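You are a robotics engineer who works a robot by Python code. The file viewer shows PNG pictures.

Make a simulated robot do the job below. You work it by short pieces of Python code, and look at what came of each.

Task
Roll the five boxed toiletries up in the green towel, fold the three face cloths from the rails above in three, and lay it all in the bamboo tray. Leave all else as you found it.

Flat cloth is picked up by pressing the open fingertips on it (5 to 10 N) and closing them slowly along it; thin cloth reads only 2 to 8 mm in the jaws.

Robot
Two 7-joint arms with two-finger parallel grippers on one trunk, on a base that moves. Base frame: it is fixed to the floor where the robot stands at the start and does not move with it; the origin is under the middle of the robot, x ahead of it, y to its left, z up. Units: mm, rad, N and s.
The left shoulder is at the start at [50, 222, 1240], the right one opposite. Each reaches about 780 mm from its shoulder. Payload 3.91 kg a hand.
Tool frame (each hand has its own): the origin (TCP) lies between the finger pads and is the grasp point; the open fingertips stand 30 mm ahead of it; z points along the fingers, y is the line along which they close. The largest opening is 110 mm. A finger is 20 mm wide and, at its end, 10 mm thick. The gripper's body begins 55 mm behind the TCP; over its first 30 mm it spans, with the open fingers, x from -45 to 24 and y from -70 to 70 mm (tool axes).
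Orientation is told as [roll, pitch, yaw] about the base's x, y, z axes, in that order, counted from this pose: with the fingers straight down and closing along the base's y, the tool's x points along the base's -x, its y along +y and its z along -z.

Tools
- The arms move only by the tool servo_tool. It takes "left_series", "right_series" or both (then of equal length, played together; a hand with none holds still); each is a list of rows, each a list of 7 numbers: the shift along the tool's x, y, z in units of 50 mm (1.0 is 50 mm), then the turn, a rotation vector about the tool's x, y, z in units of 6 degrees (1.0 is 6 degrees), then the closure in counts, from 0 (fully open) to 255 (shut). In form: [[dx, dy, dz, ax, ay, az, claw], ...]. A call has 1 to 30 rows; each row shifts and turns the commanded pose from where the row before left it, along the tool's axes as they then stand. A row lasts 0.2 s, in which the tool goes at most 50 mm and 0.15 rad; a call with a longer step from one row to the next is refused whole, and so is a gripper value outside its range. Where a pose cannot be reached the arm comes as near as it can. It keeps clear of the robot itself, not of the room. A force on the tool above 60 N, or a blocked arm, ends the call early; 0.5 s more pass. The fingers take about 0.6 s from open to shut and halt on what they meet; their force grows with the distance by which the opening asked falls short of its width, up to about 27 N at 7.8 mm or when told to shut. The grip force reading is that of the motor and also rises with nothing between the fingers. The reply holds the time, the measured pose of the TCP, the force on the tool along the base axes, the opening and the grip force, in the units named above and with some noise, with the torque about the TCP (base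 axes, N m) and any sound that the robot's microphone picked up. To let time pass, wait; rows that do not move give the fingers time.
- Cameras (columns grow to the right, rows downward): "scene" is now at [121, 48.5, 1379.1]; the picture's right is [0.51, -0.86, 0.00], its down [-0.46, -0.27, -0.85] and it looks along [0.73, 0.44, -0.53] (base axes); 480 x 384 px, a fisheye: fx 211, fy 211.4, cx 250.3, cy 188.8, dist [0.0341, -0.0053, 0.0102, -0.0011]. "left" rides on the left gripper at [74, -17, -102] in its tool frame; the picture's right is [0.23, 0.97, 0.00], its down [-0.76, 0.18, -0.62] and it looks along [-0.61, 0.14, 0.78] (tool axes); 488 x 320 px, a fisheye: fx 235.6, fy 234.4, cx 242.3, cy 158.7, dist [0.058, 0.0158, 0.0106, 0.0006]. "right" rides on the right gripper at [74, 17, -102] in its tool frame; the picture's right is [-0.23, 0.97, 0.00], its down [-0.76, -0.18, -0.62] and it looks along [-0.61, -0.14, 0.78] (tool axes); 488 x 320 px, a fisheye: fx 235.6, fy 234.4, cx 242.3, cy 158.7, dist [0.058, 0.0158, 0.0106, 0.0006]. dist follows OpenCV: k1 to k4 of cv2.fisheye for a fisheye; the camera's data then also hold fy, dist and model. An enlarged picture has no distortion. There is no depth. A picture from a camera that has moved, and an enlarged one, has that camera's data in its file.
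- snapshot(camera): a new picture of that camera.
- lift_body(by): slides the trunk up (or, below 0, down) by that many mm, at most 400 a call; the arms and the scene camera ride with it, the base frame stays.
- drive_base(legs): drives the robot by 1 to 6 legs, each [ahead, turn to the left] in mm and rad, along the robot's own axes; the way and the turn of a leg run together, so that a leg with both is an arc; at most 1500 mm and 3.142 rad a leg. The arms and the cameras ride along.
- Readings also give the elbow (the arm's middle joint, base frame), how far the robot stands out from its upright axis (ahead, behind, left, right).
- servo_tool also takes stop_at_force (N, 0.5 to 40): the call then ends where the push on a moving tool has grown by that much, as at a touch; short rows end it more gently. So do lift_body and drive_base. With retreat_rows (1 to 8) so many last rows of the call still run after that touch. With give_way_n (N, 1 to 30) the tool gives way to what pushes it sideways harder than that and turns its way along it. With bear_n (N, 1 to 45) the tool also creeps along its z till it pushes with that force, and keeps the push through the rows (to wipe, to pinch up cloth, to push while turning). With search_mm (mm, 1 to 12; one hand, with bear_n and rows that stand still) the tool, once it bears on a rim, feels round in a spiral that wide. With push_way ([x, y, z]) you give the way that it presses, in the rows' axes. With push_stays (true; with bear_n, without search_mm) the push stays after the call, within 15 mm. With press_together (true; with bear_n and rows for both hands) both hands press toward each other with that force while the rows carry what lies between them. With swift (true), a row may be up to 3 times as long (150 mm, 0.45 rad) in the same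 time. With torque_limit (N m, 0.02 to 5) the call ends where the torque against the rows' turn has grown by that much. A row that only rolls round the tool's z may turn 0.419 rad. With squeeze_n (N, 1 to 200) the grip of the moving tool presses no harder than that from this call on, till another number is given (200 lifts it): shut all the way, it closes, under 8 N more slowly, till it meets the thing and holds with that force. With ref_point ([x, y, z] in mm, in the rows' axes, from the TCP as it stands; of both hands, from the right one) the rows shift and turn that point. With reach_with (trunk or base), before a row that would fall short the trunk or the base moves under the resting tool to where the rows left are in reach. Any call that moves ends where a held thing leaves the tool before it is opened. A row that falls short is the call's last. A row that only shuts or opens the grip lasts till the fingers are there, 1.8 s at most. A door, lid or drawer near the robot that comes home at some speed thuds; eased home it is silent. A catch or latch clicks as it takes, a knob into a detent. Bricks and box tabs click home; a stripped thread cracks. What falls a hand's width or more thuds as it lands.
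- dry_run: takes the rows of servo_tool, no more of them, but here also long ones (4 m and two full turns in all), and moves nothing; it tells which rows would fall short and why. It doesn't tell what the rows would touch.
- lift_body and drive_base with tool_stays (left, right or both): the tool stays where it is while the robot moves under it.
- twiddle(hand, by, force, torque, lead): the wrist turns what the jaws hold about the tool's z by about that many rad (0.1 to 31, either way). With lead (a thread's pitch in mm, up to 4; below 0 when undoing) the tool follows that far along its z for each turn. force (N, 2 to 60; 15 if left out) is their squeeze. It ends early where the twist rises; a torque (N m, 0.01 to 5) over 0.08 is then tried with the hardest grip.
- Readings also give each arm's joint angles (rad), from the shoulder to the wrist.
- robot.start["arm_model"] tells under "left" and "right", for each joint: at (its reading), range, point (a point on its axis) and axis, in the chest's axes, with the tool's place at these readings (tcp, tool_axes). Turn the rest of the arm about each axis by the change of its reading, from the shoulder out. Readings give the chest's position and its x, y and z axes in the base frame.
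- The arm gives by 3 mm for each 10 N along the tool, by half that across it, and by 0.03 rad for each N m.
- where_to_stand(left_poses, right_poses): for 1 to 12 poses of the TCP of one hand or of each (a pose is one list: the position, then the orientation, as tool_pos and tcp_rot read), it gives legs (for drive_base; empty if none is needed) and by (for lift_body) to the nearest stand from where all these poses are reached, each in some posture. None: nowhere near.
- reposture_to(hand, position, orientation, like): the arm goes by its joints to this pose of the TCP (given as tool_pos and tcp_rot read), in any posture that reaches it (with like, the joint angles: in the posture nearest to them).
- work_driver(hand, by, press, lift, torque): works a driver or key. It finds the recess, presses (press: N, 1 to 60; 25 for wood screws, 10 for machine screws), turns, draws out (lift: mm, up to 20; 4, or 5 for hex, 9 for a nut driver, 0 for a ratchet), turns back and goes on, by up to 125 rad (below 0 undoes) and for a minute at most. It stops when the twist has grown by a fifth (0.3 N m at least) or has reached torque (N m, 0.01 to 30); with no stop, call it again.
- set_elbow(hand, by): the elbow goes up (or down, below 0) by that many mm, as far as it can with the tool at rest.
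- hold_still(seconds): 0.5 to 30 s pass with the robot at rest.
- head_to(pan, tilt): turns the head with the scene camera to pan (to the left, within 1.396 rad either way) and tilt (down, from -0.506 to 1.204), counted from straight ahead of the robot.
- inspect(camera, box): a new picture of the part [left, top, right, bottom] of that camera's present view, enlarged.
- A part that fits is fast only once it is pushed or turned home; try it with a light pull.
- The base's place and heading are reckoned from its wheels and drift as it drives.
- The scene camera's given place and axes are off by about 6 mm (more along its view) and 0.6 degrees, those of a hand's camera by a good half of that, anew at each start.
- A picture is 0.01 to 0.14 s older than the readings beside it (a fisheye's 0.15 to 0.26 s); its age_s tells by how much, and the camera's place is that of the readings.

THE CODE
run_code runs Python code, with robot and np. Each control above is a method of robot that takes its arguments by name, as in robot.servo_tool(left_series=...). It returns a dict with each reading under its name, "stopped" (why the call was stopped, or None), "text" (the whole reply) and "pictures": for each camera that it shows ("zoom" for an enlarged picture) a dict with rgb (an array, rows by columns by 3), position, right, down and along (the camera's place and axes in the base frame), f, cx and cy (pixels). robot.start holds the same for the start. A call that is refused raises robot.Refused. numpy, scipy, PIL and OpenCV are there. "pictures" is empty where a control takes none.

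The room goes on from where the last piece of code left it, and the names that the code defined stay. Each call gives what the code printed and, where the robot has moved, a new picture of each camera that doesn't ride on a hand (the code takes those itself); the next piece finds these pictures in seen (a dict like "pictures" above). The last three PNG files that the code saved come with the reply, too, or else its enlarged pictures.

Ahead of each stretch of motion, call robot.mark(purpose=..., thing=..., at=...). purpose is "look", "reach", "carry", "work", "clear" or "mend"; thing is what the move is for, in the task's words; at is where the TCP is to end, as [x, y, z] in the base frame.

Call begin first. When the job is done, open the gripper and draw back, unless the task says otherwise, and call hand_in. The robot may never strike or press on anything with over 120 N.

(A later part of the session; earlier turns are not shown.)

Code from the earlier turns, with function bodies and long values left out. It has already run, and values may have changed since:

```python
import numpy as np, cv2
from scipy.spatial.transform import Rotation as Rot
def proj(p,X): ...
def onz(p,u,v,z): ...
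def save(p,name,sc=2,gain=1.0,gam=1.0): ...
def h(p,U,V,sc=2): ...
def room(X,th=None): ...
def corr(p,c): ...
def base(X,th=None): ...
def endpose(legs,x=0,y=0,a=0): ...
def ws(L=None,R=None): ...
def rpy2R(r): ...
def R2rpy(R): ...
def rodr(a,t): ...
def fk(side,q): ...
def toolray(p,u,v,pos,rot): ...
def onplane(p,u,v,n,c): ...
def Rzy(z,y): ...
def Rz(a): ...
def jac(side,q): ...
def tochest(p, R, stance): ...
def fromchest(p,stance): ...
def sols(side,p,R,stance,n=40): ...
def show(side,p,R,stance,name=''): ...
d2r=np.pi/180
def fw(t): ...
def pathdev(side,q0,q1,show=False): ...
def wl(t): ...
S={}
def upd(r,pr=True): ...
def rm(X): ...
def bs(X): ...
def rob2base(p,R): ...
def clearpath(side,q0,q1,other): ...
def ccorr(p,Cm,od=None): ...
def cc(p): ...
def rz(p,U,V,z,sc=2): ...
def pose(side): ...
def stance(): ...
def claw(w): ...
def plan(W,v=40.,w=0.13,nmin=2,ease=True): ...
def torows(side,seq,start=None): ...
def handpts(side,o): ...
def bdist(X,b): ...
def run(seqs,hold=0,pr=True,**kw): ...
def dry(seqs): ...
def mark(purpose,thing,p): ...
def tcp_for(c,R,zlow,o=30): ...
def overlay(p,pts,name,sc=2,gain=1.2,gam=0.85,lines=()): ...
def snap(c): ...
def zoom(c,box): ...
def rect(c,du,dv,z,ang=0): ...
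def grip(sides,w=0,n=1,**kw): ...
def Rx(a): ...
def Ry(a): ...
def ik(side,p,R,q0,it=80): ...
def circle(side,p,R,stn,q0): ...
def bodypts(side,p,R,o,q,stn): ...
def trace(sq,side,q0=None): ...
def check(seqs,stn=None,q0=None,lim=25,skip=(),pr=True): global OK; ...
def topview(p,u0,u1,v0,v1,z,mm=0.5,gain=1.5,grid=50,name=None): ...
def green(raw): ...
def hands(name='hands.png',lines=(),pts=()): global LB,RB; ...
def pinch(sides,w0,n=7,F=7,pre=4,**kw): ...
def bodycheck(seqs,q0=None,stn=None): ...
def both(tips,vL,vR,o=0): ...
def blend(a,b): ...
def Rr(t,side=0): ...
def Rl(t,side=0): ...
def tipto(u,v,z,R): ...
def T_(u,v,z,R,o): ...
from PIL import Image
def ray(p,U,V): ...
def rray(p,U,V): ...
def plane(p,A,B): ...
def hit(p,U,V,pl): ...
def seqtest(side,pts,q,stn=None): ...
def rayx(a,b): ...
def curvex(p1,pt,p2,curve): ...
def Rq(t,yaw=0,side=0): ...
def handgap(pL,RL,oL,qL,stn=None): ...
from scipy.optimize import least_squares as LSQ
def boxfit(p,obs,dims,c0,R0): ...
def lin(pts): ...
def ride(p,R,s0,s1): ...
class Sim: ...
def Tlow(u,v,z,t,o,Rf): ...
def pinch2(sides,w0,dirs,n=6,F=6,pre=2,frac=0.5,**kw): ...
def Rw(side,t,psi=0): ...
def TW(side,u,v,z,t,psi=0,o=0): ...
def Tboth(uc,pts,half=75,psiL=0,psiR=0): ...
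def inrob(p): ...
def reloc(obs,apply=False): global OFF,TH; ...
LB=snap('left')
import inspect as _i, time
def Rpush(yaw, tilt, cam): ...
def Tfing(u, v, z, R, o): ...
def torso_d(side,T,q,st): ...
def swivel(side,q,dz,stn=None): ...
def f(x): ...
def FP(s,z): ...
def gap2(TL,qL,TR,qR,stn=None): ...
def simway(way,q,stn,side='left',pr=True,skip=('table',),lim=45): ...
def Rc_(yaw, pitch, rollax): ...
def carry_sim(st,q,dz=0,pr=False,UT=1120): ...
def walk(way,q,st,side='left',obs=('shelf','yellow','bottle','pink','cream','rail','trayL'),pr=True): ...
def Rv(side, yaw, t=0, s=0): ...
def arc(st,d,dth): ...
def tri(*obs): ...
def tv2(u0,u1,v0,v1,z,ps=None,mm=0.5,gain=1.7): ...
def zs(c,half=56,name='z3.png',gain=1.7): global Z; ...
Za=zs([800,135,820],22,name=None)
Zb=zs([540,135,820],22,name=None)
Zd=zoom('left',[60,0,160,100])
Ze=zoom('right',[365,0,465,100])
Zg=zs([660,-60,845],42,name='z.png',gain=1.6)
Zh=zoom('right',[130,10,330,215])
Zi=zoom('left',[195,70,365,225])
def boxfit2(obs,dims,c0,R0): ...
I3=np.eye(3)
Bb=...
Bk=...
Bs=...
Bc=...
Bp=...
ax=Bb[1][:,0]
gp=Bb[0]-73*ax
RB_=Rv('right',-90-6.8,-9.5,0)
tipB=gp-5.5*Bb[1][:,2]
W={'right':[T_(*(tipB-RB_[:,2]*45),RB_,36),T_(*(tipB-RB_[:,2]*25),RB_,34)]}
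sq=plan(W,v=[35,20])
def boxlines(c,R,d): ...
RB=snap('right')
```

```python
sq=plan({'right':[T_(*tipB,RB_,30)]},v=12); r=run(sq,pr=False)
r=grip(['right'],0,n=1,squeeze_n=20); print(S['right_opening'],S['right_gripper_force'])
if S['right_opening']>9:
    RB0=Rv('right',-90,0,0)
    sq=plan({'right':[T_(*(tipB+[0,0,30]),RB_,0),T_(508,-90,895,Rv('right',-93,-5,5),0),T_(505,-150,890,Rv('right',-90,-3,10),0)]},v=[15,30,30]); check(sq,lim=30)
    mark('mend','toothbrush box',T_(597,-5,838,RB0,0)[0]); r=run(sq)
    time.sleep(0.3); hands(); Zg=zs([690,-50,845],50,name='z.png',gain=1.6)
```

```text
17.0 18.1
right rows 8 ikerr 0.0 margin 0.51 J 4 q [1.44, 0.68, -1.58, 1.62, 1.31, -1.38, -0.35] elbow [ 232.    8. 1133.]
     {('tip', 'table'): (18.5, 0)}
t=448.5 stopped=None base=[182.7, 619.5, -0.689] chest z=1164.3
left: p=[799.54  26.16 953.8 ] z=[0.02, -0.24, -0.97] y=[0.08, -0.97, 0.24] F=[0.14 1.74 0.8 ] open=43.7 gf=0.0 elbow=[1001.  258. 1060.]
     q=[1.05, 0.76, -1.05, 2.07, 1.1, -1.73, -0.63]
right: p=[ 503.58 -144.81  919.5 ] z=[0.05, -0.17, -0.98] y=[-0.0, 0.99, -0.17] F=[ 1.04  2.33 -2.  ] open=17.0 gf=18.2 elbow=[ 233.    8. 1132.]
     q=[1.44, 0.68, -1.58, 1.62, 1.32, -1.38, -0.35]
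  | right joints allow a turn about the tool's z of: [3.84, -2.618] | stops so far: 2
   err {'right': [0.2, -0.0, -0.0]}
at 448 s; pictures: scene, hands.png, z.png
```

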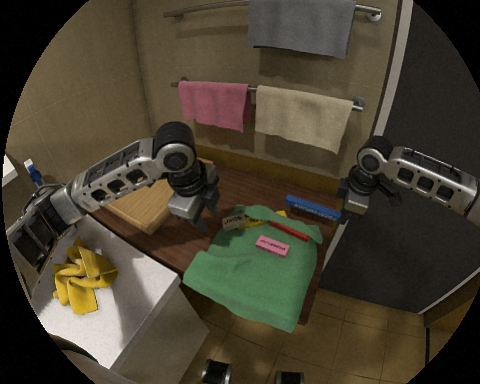

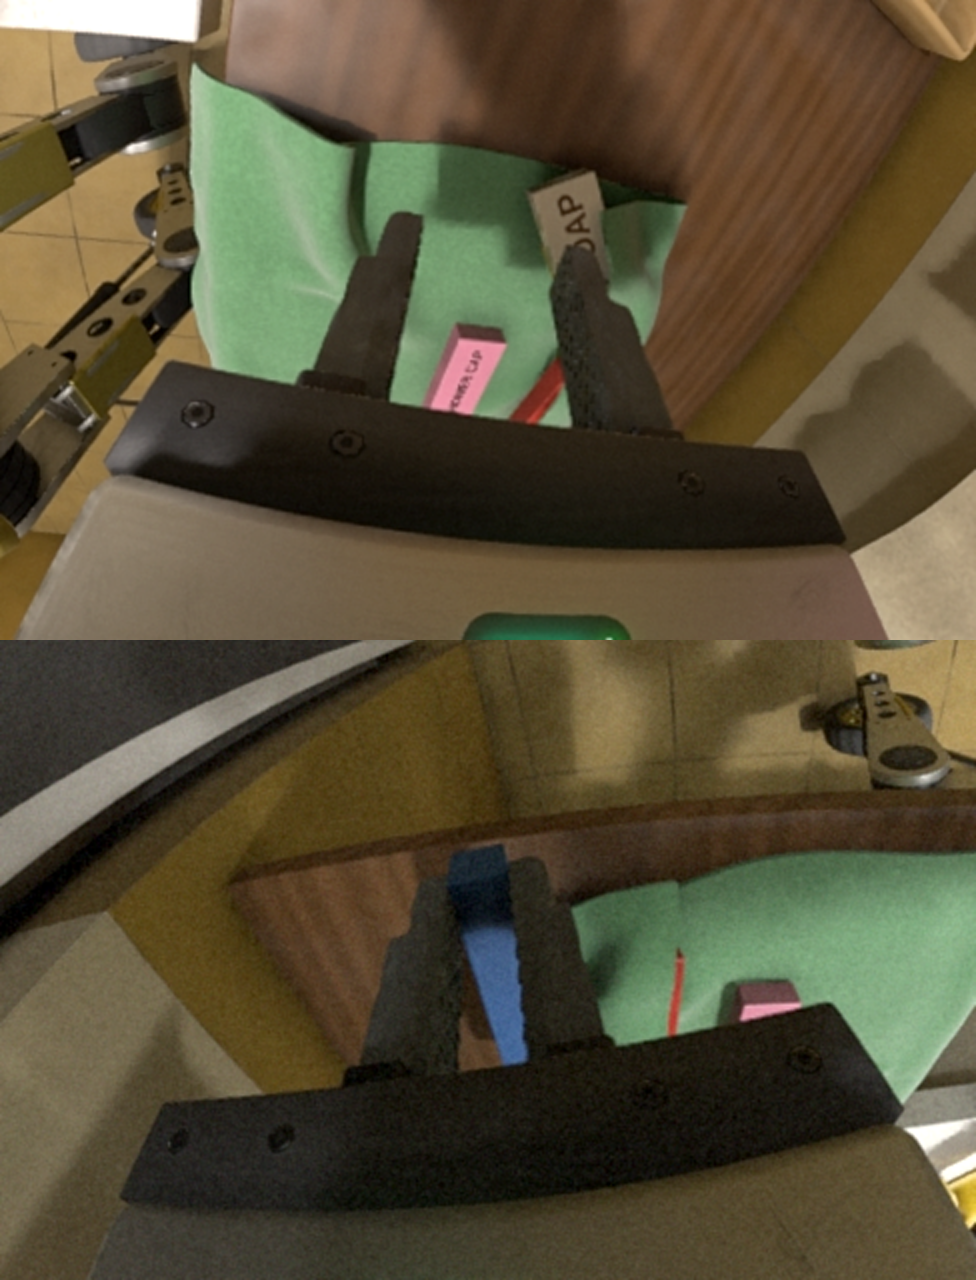

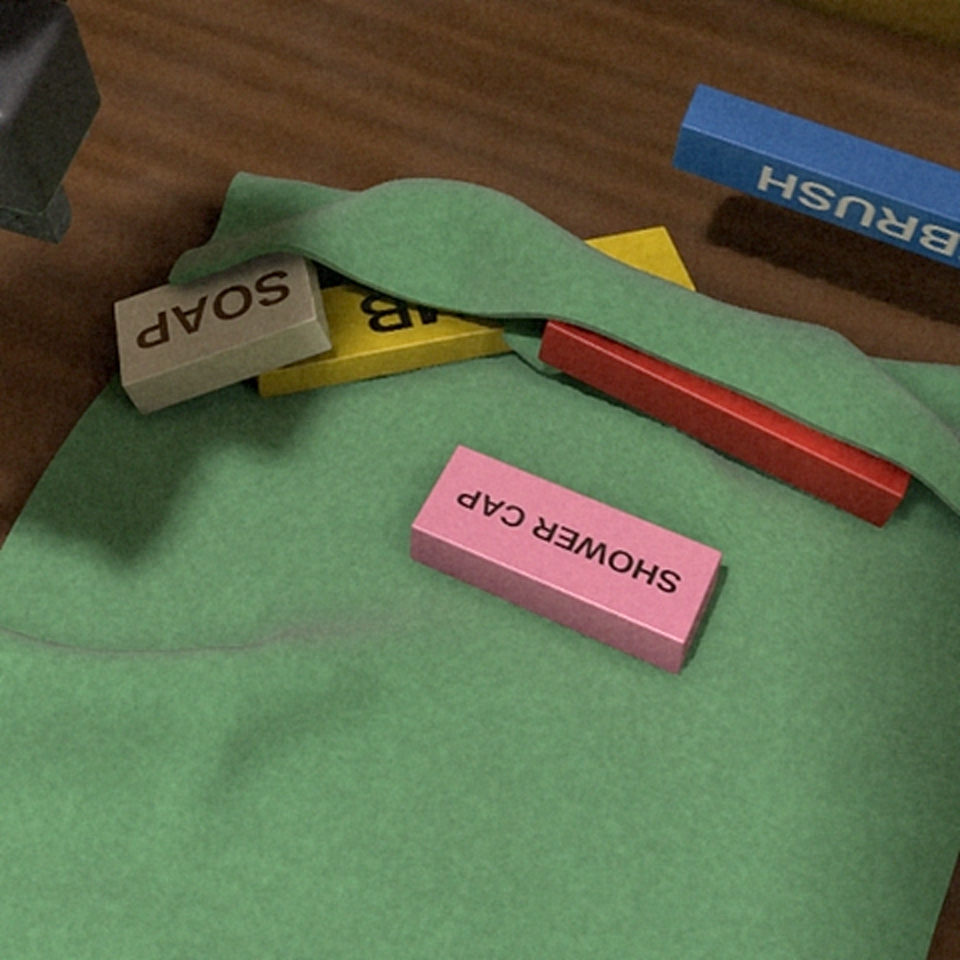

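```python
print('cap',end=' '); Bk=boxfit2([((1,-1,1),Zg,460,446),((1,1,1),Zg,412,526),((-1,1,1),Zg,685,642),((-1,-1,1),Zg,721,551),((-1,1,-1),Zg,678,673),((1,1,1),LB,460,338),((1,-1,1),LB,506,340),((1,1,-1),LB,456,324)],(80,32,13.5),(650,-30,840),I3)
print('hump',rz(Zg,0,632,850),rz(Zg,200,650,845),rz(Zg,430,615,836))
yk=Rot.from_matrix(Bk[1]).as_euler('ZYX',degrees=True)[0]; RK=Rv('left',-90+yk,0,0)
sq=plan({'left':[T_(690,-20,900,Rv('left',-90,0,8),48),T_(Bk[0][0],Bk[0][1],862,RK,46)]},v=[40,25]); qq=check(sq,lim=45); print(min(gap2(a,qq['left'],pose('right')+(17,),np.array(S['right_joint angles'])) for a in sq['left']))
mark('mend','shower cap box',T_(Bk[0][0],Bk[0][1],837,RK,0)[0]); r=run(sq,hold=1); time.sleep(0.3)
LB=snap('left'); overlay(LB,[],'hands.png',lines=boxlines(*Bk,(80,32,13.5))+boxlines(*Bs,(63,34,12))+boxlines(*Bp,(111,25,18))+boxlines(*Bc,(140,28.5,11)),gain=1.5)
```

```text
cap c [655.3 -29.9 842.1] yaw/pitch/roll [-2.5  0.1  3.6] res 1.1
hump [781.14  60.27 850.  ] [732.46  40.35 845.  ] [683.21  -0.15 836.  ]
left rows 7 ikerr 0.0001 margin 0.23 J 6 q [1.1, 0.2, -1.23, 1.51, 1.09, -1.76, -0.69] elbow [ 872.  155. 1037.]
     {('elbow', 'shelf'): (43.4, 0), ('tip', 'table'): (32.0, 6)}
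(90, 'bar', 'box')
t=450.3 stopped=None base=[182.7, 619.5, -0.689] chest z=1164.3
left: p=[655.97 -30.36 891.8 ] z=[-0.0, -0.0, -1.0] y=[-0.04, -1.0, 0.0] F=[-0.25  1.89  2.2 ] open=46.7 gf=0.2 elbow=[ 871.  156. 1037.]
     q=[1.1, 0.2, -1.23, 1.51, 1.09, -1.76, -0.69]
right: p=[ 503.45 -144.48  919.5 ] z=[0.05, -0.17, -0.98] y=[-0.0, 0.99, -0.17] F=[ 0.59  1.18 -2.6 ] open=17.0 gf=17.7 elbow=[ 232.    8. 1132.]
     q=[1.44, 0.68, -1.58, 1.62, 1.32, -1.38, -0.35]
  | left joints allow a turn about the tool's z of: [2.269, -3.84] | stops so far: 2
   err {'left': [0.7, -0.5, -0.2]}
at 450 s; pictures: scene, hands.png
```

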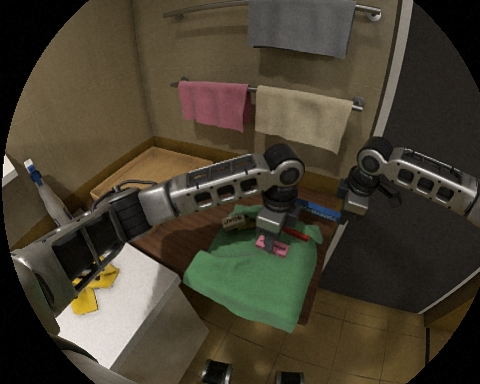

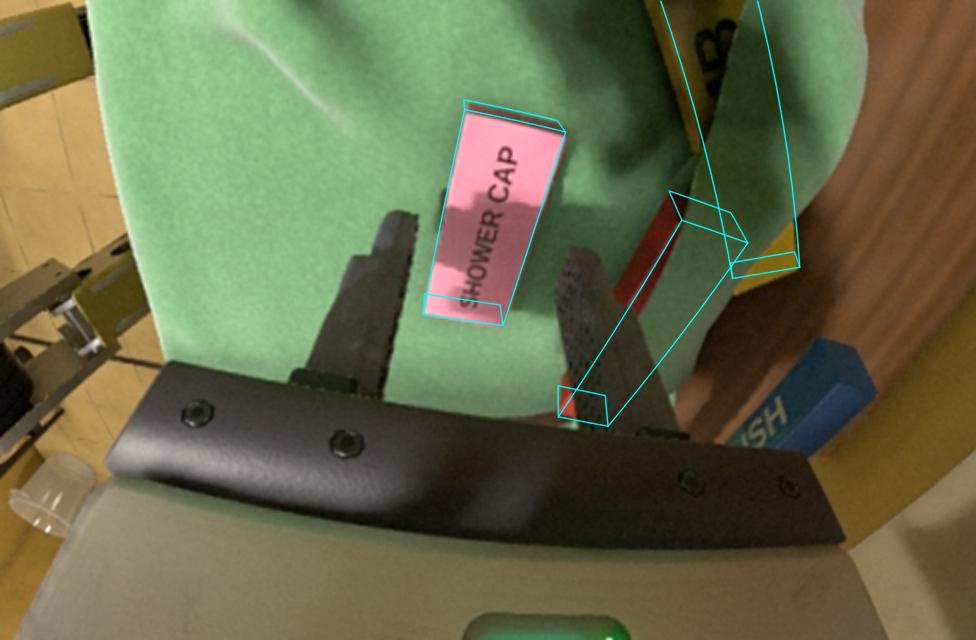

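```python
VR=20.0
r=run(plan({'left':[T_(Bk[0][0],Bk[0][1],838,RK,44)]},v=12),pr=False); r=grip(['left'],0,n=1,squeeze_n=15); print(S['left_opening'],S['left_gripper_force'])
R0L=Rv('left',-90,0,0)
if S['left_opening']>25:
    sq=plan({'left':[T_(654,-24,854,RK,0),T_(651,VR-5,855,R0L,0),T_(650,VR,838,R0L,0)]},v=14); check(sq,pr=False)
    mark('mend','shower cap box',sq['left'][-1][0]); r=run(sq,hold=1); w=S['left_opening']
    r=grip(['left'],w+8,n=1); print(S['left_opening'])
    # on to the soap
    ys=32.6; RS=Rv('left',-90+ys,-9,0)
    sq=plan({'left':[T_(650,VR,866,R0L,w+9),T_(740,-10,900,Rv('left',-72,-4,4),46),T_(*(Bs[0]+Bs[1][:,0]*16+[0,0,42]),Rv('left',-90+ys,6,0),48)]},v=[16,40,30]); check(sq,lim=45)
    mark('mend','soap box',Bs[0]+[0,0,25]); r=run(sq,hold=1); time.sleep(0.3)
    LB=snap('left'); Zi=zoom('left',[170,50,330,210]); overlay(Zi,[],'z2.png',lines=boxlines(*Bs,(63,34,12)),gain=1.9); Zg=zs([700,-40,845],45,name='z.png',gain=1.6)
```

```text
30.8 12.5
t=455.0 stopped=None base=[182.7, 619.5, -0.689] chest z=1164.3
left: p=[650.52  19.41 868.3 ] z=[-0.01, -0.0, -1.0] y=[-0.0, -1.0, 0.0] F=[-0.51 -0.37  3.6 ] open=30.8 gf=13.1 elbow=[ 887.  179. 1012.]
     q=[1.0, 0.27, -1.26, 1.72, 1.04, -1.76, -0.53]
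right: p=[ 503.23 -144.44  919.5 ] z=[0.05, -0.17, -0.98] y=[-0.0, 0.99, -0.17] F=[ 0.67  1.12 -2.5 ] open=16.7 gf=18.2 elbow=[ 232.    8. 1132.]
     q=[1.44, 0.68, -1.58, 1.62, 1.32, -1.38, -0.35]
  | left joints allow a turn about the tool's z of: [2.618, -3.665] | stops so far: 2
   err {'left': [0.5, -0.6, 0.3]}
38.9
left rows 9 ikerr 0.0001 margin 0.11 J 6 q [1.05, 0.51, -0.99, 1.58, 1.15, -1.76, -0.39] elbow [ 952.  207. 1042.]
     {('tip', 'table'): (14.8, 0), ('fing', 'table'): (39.8, 0)}
t=457.9 stopped=None base=[182.7, 619.5, -0.689] chest z=1164.8
left: p=[792.22 -43.62 924.6 ] z=[-0.08, -0.06, -0.99] y=[0.54, -0.84, 0.0] F=[-2.36  0.82 -0.2 ] open=46.7 gf=0.0 elbow=[ 966.  205. 1073.]
     q=[1.18, 0.57, -1.18, 1.58, 1.27, -1.64, -0.35]
right: p=[ 503.23 -144.44  919.5 ] z=[0.05, -0.17, -0.98] y=[-0.0, 0.99, -0.17] F=[-0.79  1.3  -1.6 ] open=16.7 gf=18.4 elbow=[ 232.    8. 1132.]
     q=[1.44, 0.68, -1.58, 1.62, 1.32, -1.38, -0.35]
  | left joints allow a turn about the tool's z of: [2.618, -3.491] | stops so far: 2
   err {'left': [-0.2, 0.1, 0.1]}
at 458 s; pictures: scene, z2.png, z.png
```

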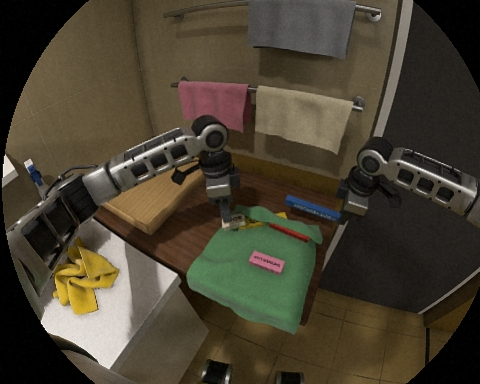

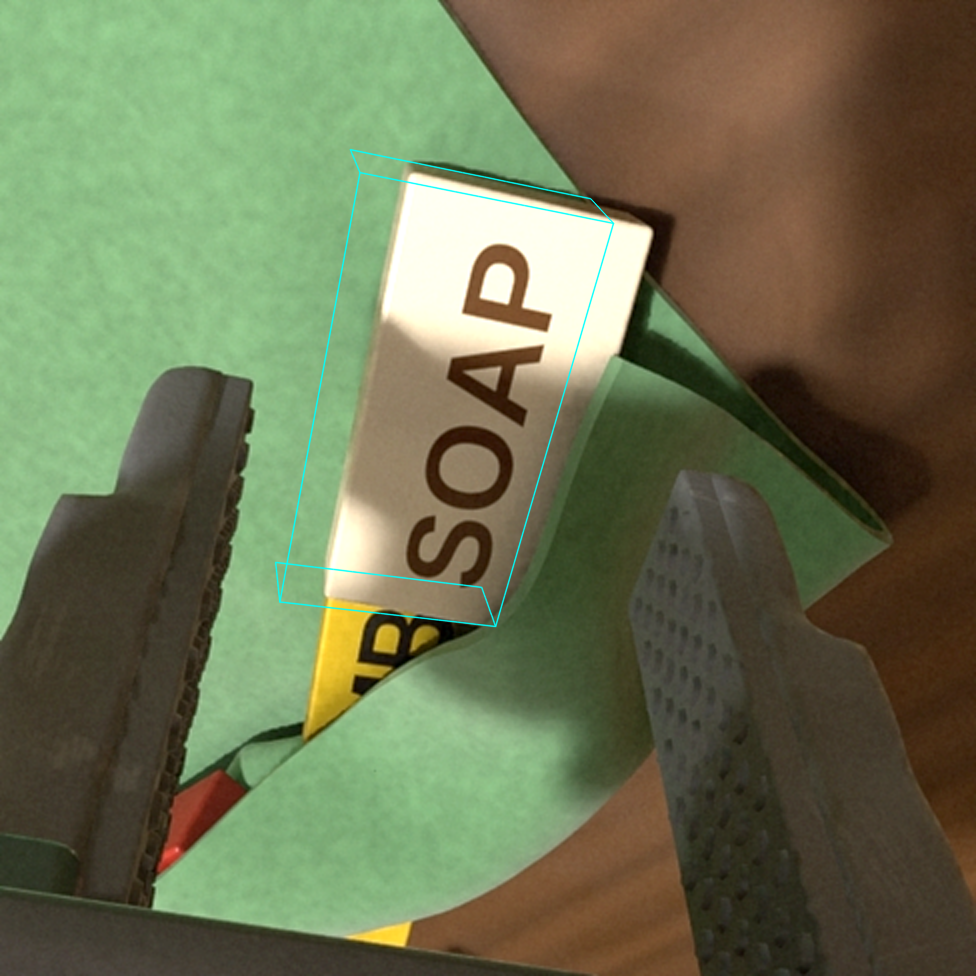

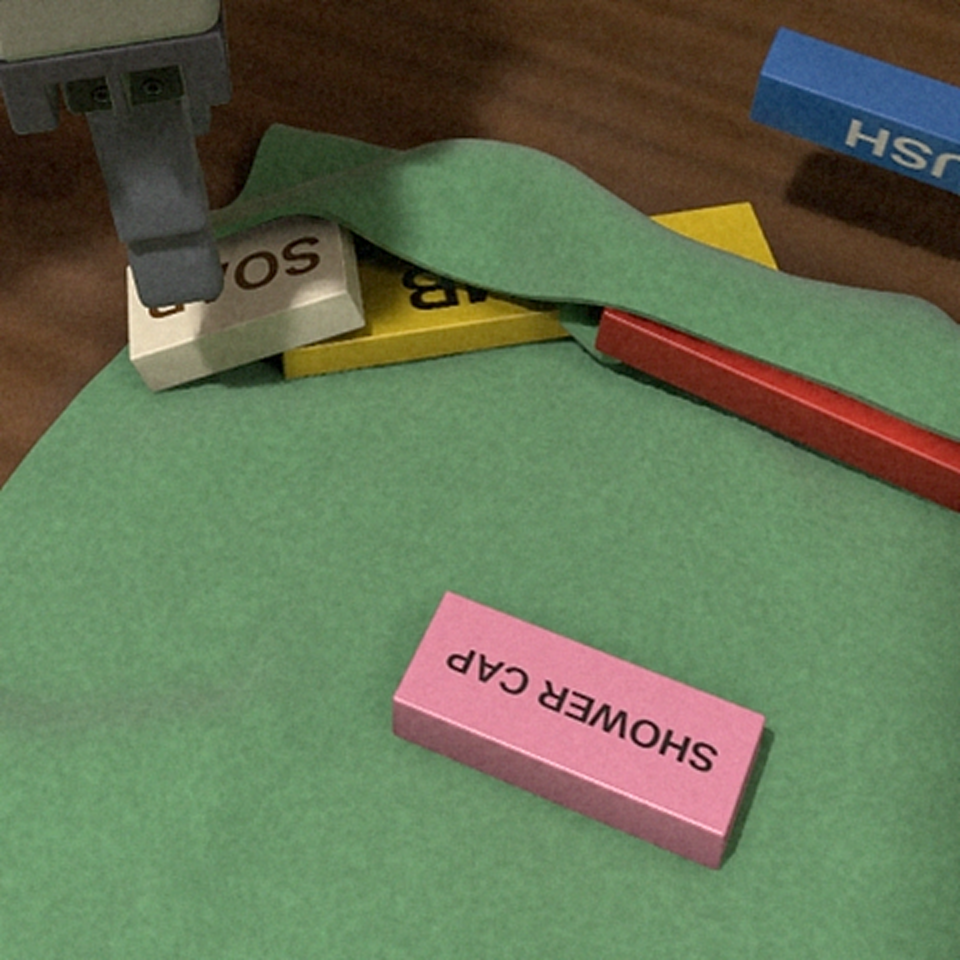

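```python
import time
print(stance())
```

```text
(np.float64(535.3207942024778), np.float64(392.8899289571407), np.float64(-1.3074826143902447), np.float64(1164.8))
at 458 s; pictures: none, as the robot has not moved
```

```python
zs((690,-30,840),half=70,name='z3.png')
hands()
```

```text
at 458 s; pictures: z3.png, hands.png
```

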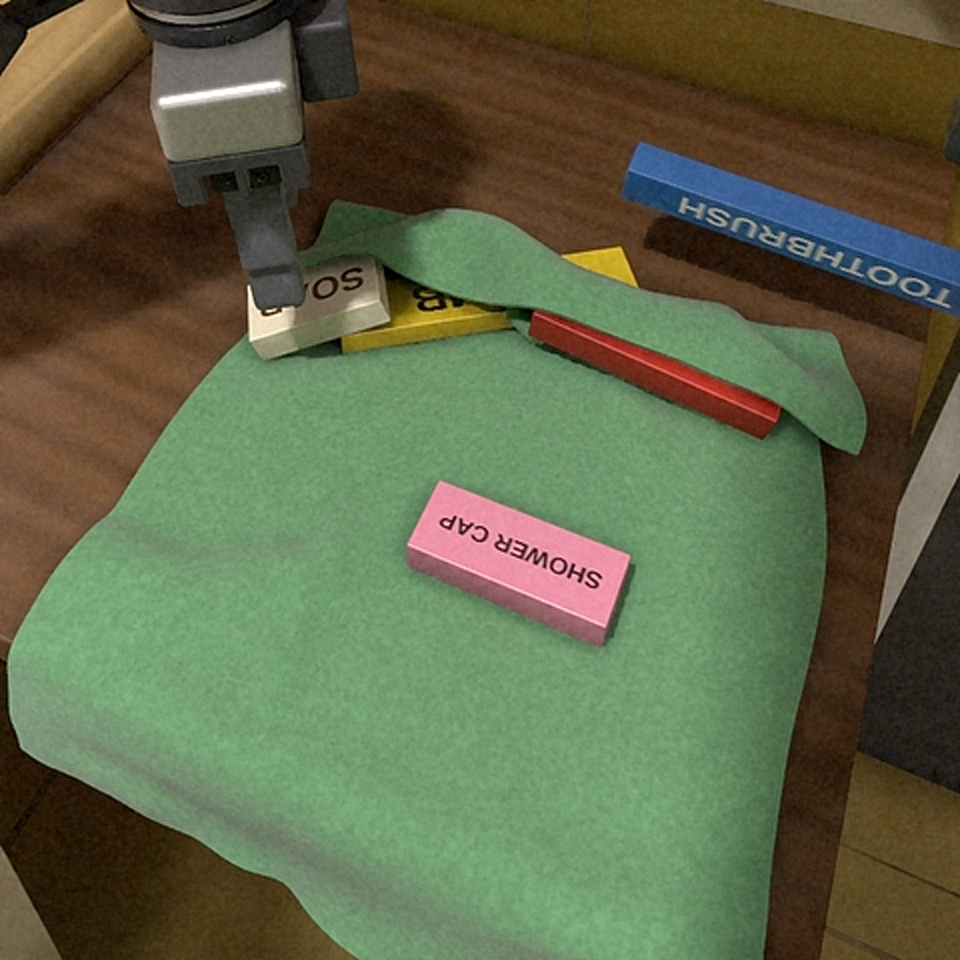

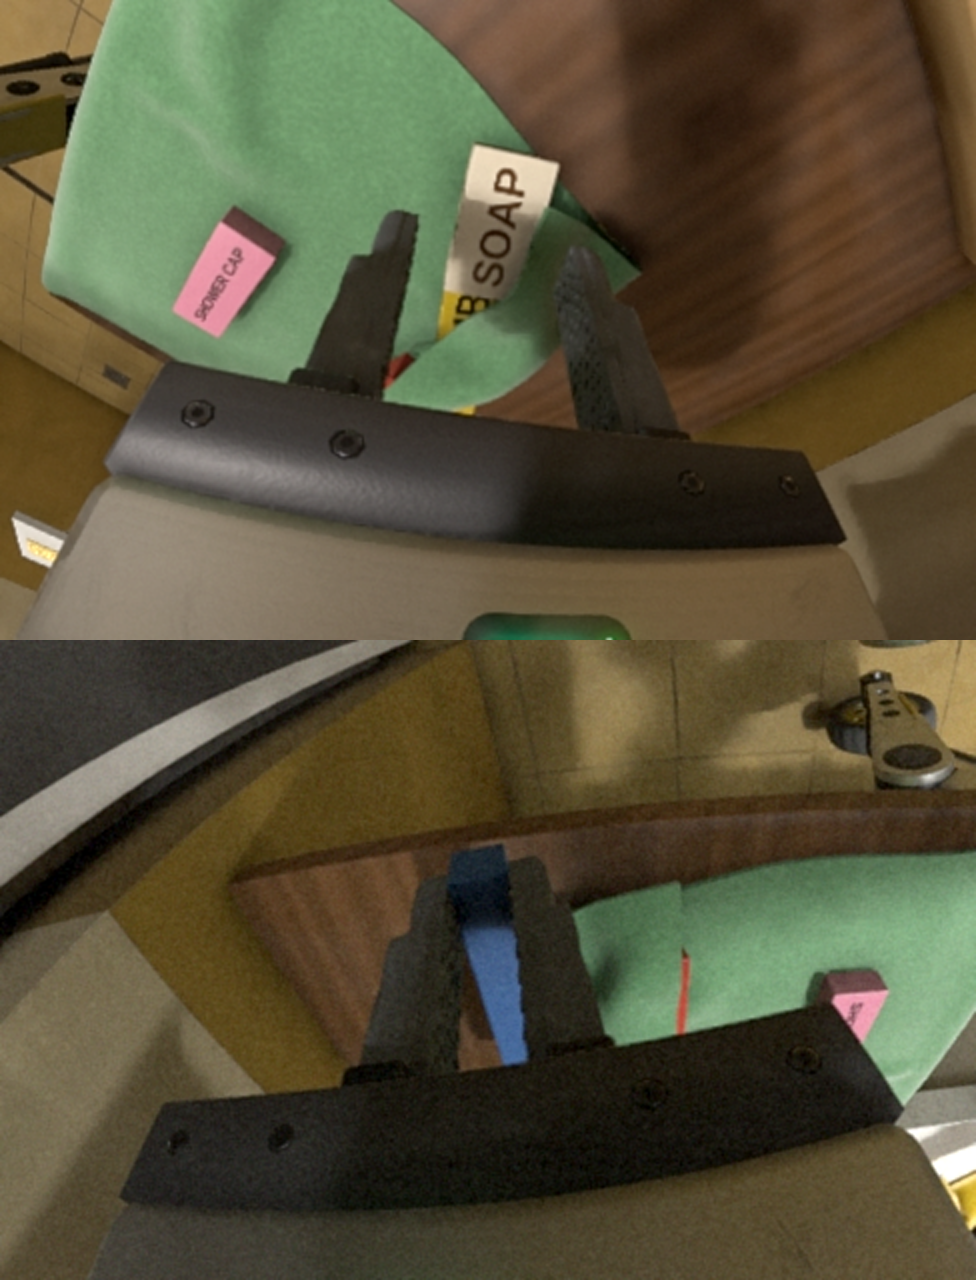

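```python
obs=[((1,1,1),Zi,407,173),((1,-1,1),Zi,653,231),((-1,1,1),Zi,327,597),
     ((1,1,1),Zg,134,360),((1,1,-1),Zg,156,390),((-1,1,1),Zg,349,289),((-1,1,-1),Zg,365,328)]
print(Bs)
for dims in [(63,34,12),(63,32,13),(60,32,13)]:
    c,R=boxfit2(obs,dims,np.array([776,-58,852.]),Rz(32*d2r))
print(tri((Zi,407,173),(Zg,134,360)),tri((Zi,327,597),(Zg,349,289)))
c,R=boxfit2(obs,(63,34,12),np.array([776,-58,852.]),Rz(32*d2r))
a=overlay(Zi,[],None,lines=boxlines(c,R,(63,34,12))); b=overlay(Zg,[],None,lines=boxlines(c,R,(63,34,12)),gain=1.7)
print(a.shape,b.shape)
Image.fromarray(a).save('a.png'); Image.fromarray(b).save('b.png')
```

```text
(array([776.57, -53.85, 855.8 ]), array([[ 0.83, -0.51,  0.24],
       [ 0.53,  0.85, -0.01],
       [-0.2 ,  0.13,  0.97]]))
c [777.3 -60.6 847. ] yaw/pitch/roll [30.3 19.7  8.5] res 2.0
c [777.4 -60.2 847.6] yaw/pitch/roll [30.3 19.4  4.7] res 2.2
c [777.9 -59.8 847.8] yaw/pitch/roll [31.5 18.   4.9] res 2.1
(array([796.2, -29.2, 846.2]), np.float64(1.0)) (array([747.2, -61. , 866.1]), np.float64(1.4))
c [777.3 -60.6 847. ] yaw/pitch/roll [30.3 19.7  8.5] res 2.0
(976, 976, 3) (960, 960, 3)
at 458 s; pictures: a.png, b.png
```

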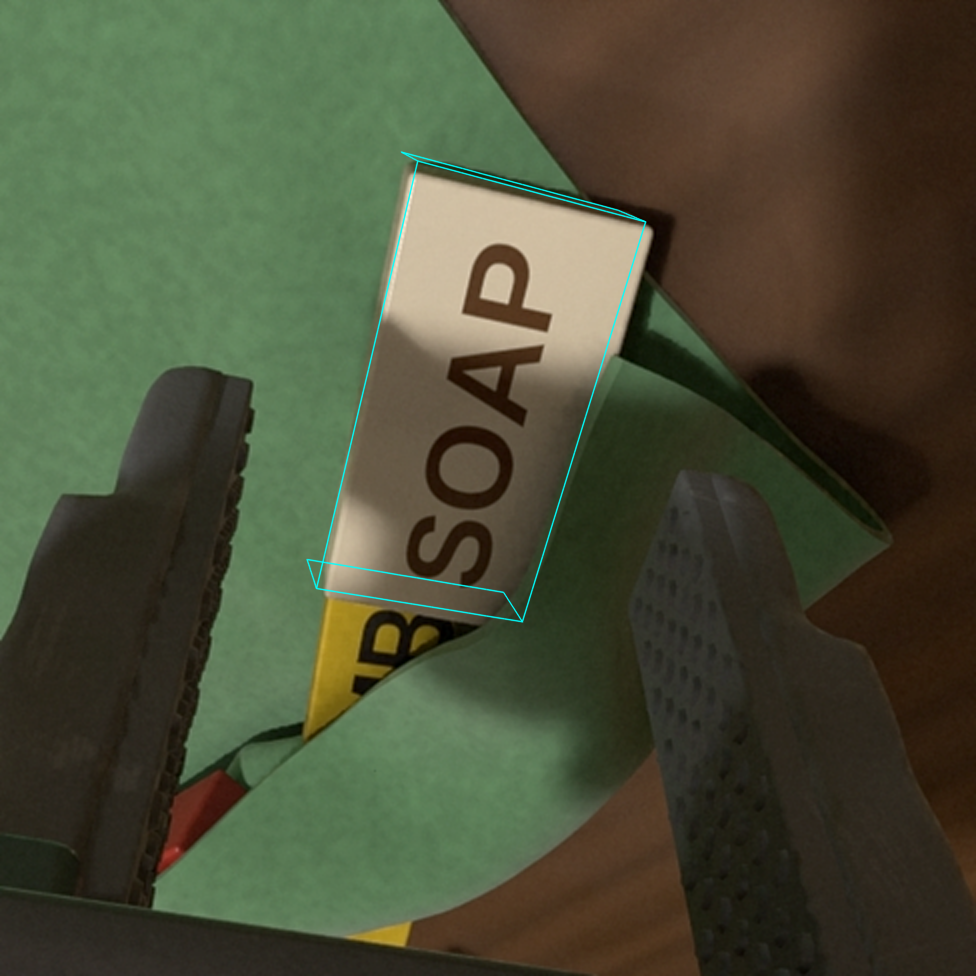

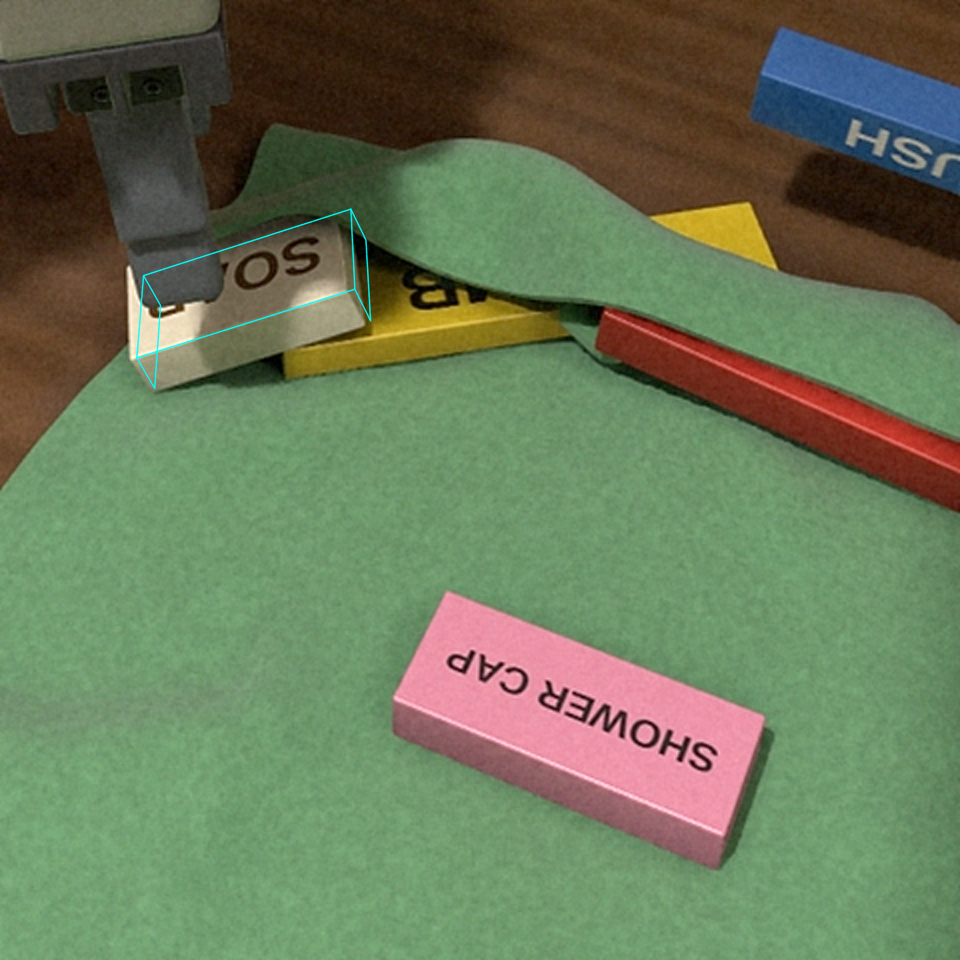

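```python
cS=np.array([777.6,-59.6,848.0]); RS=Rz(32.5*d2r)@Ry(19*d2r)
ax=RS[:,0]; nz=RS[:,2]
print(ax,nz)
Rg=Rv('left',-57.5,15,0); print(Rg[:,2],Rg[:,1])
pg=cS+ax*(31.5-9.5)+nz*(-6+2.5); print('tip',pg)
Tg=T_(pg[0],pg[1],max(pg[2],838.5),Rg,47)
Tpre=(Tg[0]-Rg[:,2]*30,Rg,47)
sq=plan({'left':[Tpre,Tg]},v=14)
check(sq); print(OK, Tg[0], pose('left')[0])
# fingertips
for sg in(1,-1):
    for sx in (10,-10):
        print((Tg[0]+Rg[:,2]*30+Rg[:,1]*sg*23.5+Rg[:,0]*sx).round(1))
pts=[Tg[0]+Rg[:,2]*30+Rg[:,1]*sg*w_+Rg[:,0]*sx for sg in(1,-1) for sx in (10,-10) for w_ in (23.5,33.5)]
overlay(Zi,pts,'a.png',lines=boxlines(cS,RS,(63,33,12)))
```

```text
[ 0.8   0.51 -0.33] [0.27 0.17 0.95]
[-0.22 -0.14 -0.97] [ 0.54 -0.84  0.  ]
tip [794.18 -49.04 837.53]
left rows 6 ikerr 0.0 margin 0.4 J 6 q [1.02, 0.65, -1.15, 1.57, 1.26, -1.39, -0.46] elbow [ 978.  236. 1042.]
     {('tip', 'table'): (5.9, 5)}
True [800.73 -44.86 867.48] [792.22 -43.62 924.6 ]
[815.  -63.7 835.9]
[798.7 -74.  841.1]
[789.7 -24.  835.9]
[773.4 -34.4 841.1]
at 458 s; pictures: a.png
```

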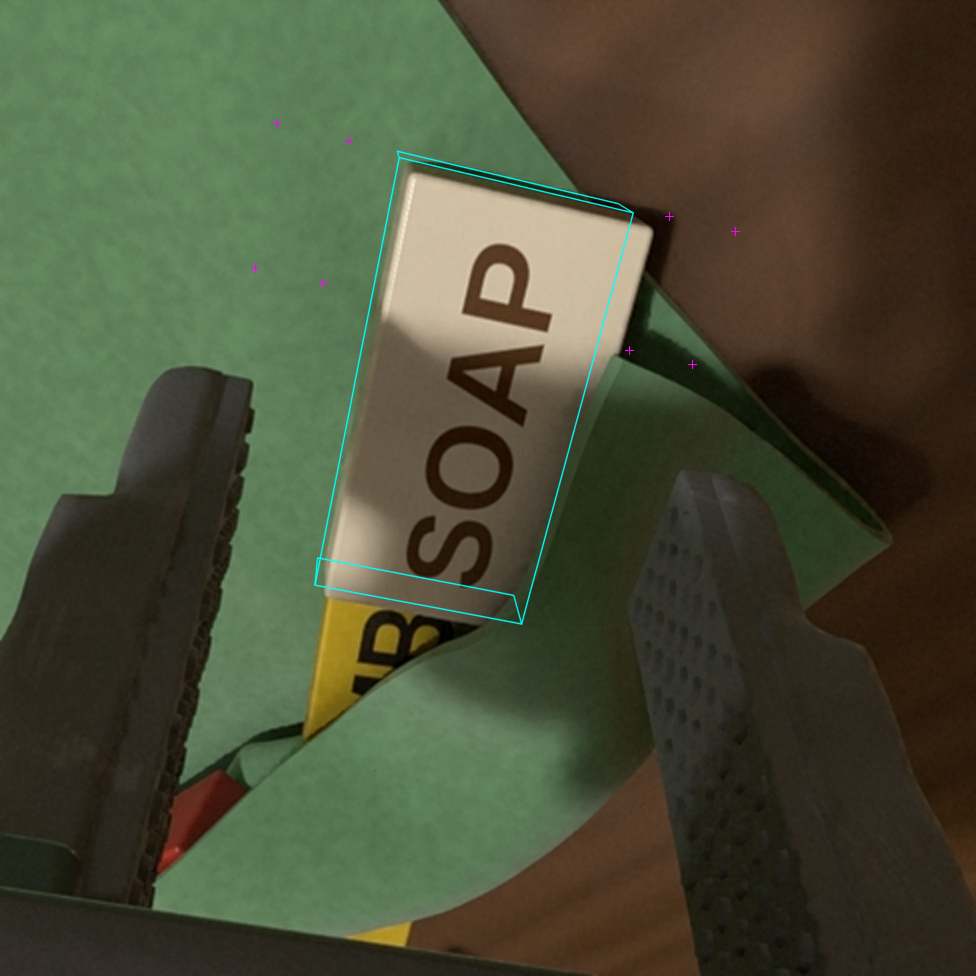

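```python
lat=np.array([np.sin(32.5*d2r),-np.cos(32.5*d2r),0])
cS=cS+lat*2-ax*1.0
pg=cS+ax*(31.5-9)+nz*(-6+2.5)
Tg=T_(pg[0],pg[1],838.0,Rg,47); Tpre=(Tg[0]-Rg[:,2]*30,Rg,47)
sq=plan({'left':[Tpre,Tg]},v=14); check(sq)
if OK:
    mark('reach','soap box',Tg[0]); run(sq)
    r=grip(['left'],0,1,squeeze_n=15); upd(r)
    zs((760,-50,840),half=45,name='z3.png'); hands()
```

```text
left rows 6 ikerr 0.0 margin 0.4 J 6 q [1.02, 0.64, -1.15, 1.56, 1.26, -1.39, -0.46] elbow [ 977.  235. 1042.]
     {('tip', 'table'): (5.4, 5)}
t=459.5 stopped=None base=[182.7, 619.5, -0.689] chest z=1164.8
left: p=[801.2 -46.7 866.7] z=[-0.22, -0.14, -0.97] y=[0.54, -0.84, -0.0] F=[1.58 0.84 1.7 ] open=46.7 gf=0.0 elbow=[ 977.  236. 1041.]
     q=[1.02, 0.64, -1.14, 1.55, 1.25, -1.4, -0.47]
right: p=[ 503.23 -144.44  919.5 ] z=[0.05, -0.17, -0.98] y=[-0.0, 0.99, -0.17] F=[-0.71  1.24 -1.6 ] open=16.7 gf=17.5 elbow=[ 232.    8. 1132.]
     q=[1.44, 0.68, -1.58, 1.62, 1.32, -1.38, -0.35]
  | left joints allow a turn about the tool's z of: [2.443, -4.363] | stops so far: 2
   err {'left': [-0.2, 0.1, -0.3]}
t=464.7 stopped=None base=[182.7, 619.5, -0.689] chest z=1164.8
left: p=[801.45 -46.87 866.5 ] z=[-0.22, -0.14, -0.97] y=[0.54, -0.84, -0.0] F=[1.7 1.  1.8] open=35.1 gf=16.0 elbow=[ 977.  236. 1041.]
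     q=[1.02, 0.64, -1.14, 1.55, 1.25, -1.4, -0.47]
right: p=[ 503.23 -144.44  919.5 ] z=[0.05, -0.17, -0.98] y=[-0.0, 0.99, -0.17] F=[-0.68  1.46 -1.7 ] open=16.7 gf=18.0 elbow=[ 232.    8. 1132.]
     q=[1.44, 0.68, -1.58, 1.62, 1.32, -1.38, -0.35]
  | left joints allow a turn about the tool's z of: [2.443, -4.363] | stops so far: 2
at 466 s; pictures: scene, z3.png, hands.png
```

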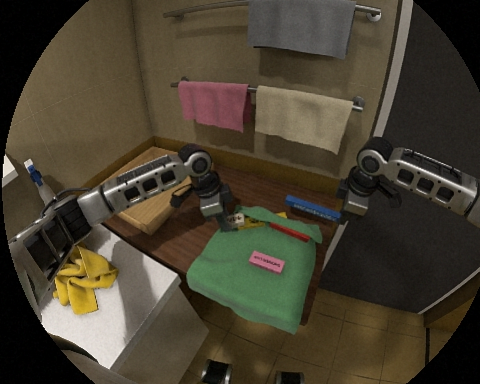

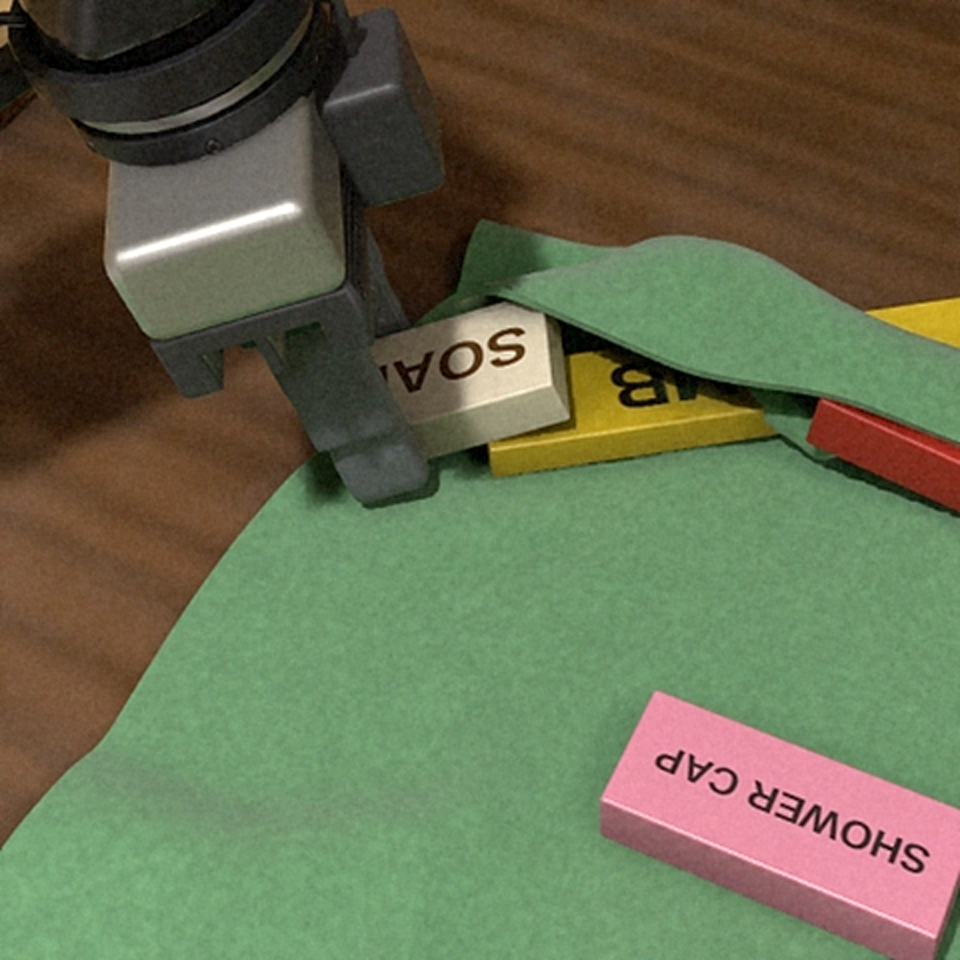

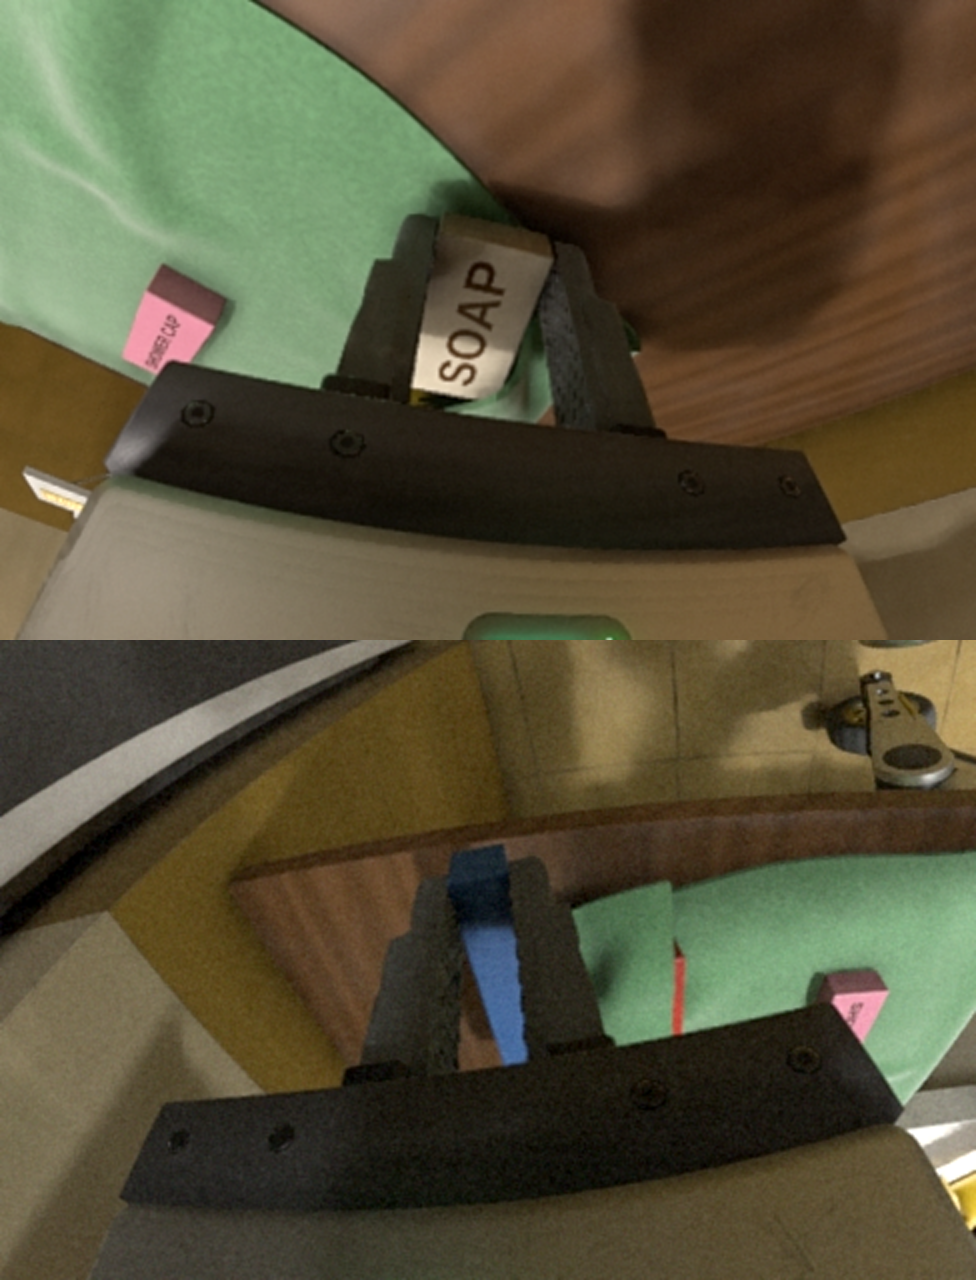

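```python
Zj=zoom('left',[185,85,335,235]); overlay(Zj,[],'a.png',gain=2.0)
```

```text
at 468 s; pictures: a.png
```

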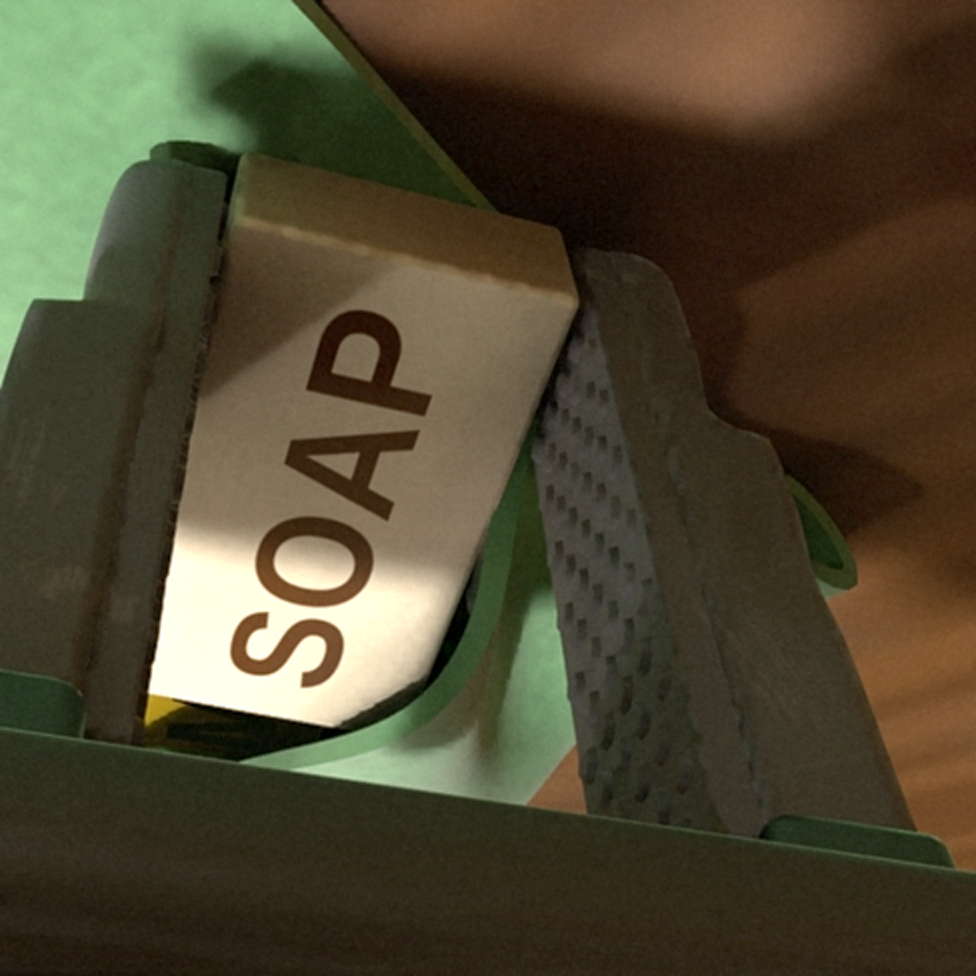

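```python
p0,R0_=pose('left')
T1=(p0+np.array([3,14,16.]),R0_,0); T2=(p0+np.array([-5,36,26.]),Rv('left',-66,10,0),0)
sq=plan({'left':[T1,T2]},v=14); check(sq)
if OK:
    mark('carry','soap box',tipto(745,20,838,Rv('left',-90,-4,0))); run(sq,hold=1)
    zs((760,-40,850),half=50,name='z3.png'); hands()
```

```text
left rows 5 ikerr 0.0 margin 0.48 J 6 q [1.06, 0.69, -1.17, 1.71, 1.28, -1.53, -0.49] elbow [ 988.  241. 1054.]
     {('tip', 'table'): (10.3, 0)}
t=469.5 stopped=None base=[182.7, 619.5, -0.689] chest z=1164.8
left: p=[796.55 -10.98 892.7 ] z=[-0.16, -0.06, -0.99] y=[0.4, -0.92, -0.0] F=[-0.44 -2.51 -0.1 ] open=35.1 gf=16.3 elbow=[ 988.  240. 1054.]
     q=[1.06, 0.68, -1.16, 1.71, 1.28, -1.54, -0.5]
right: p=[ 503.31 -144.5   919.4 ] z=[0.05, -0.17, -0.98] y=[-0.0, 0.99, -0.17] F=[-0.71  1.24 -1.6 ] open=16.7 gf=17.5 elbow=[ 232.    8. 1132.]
     q=[1.44, 0.68, -1.58, 1.62, 1.32, -1.38, -0.35]
  | left joints allow a turn about the tool's z of: [2.443, -3.665] | stops so far: 2
   err {'left': [0.1, -0.1, 0.2]}
at 471 s; pictures: scene, z3.png, hands.png
```

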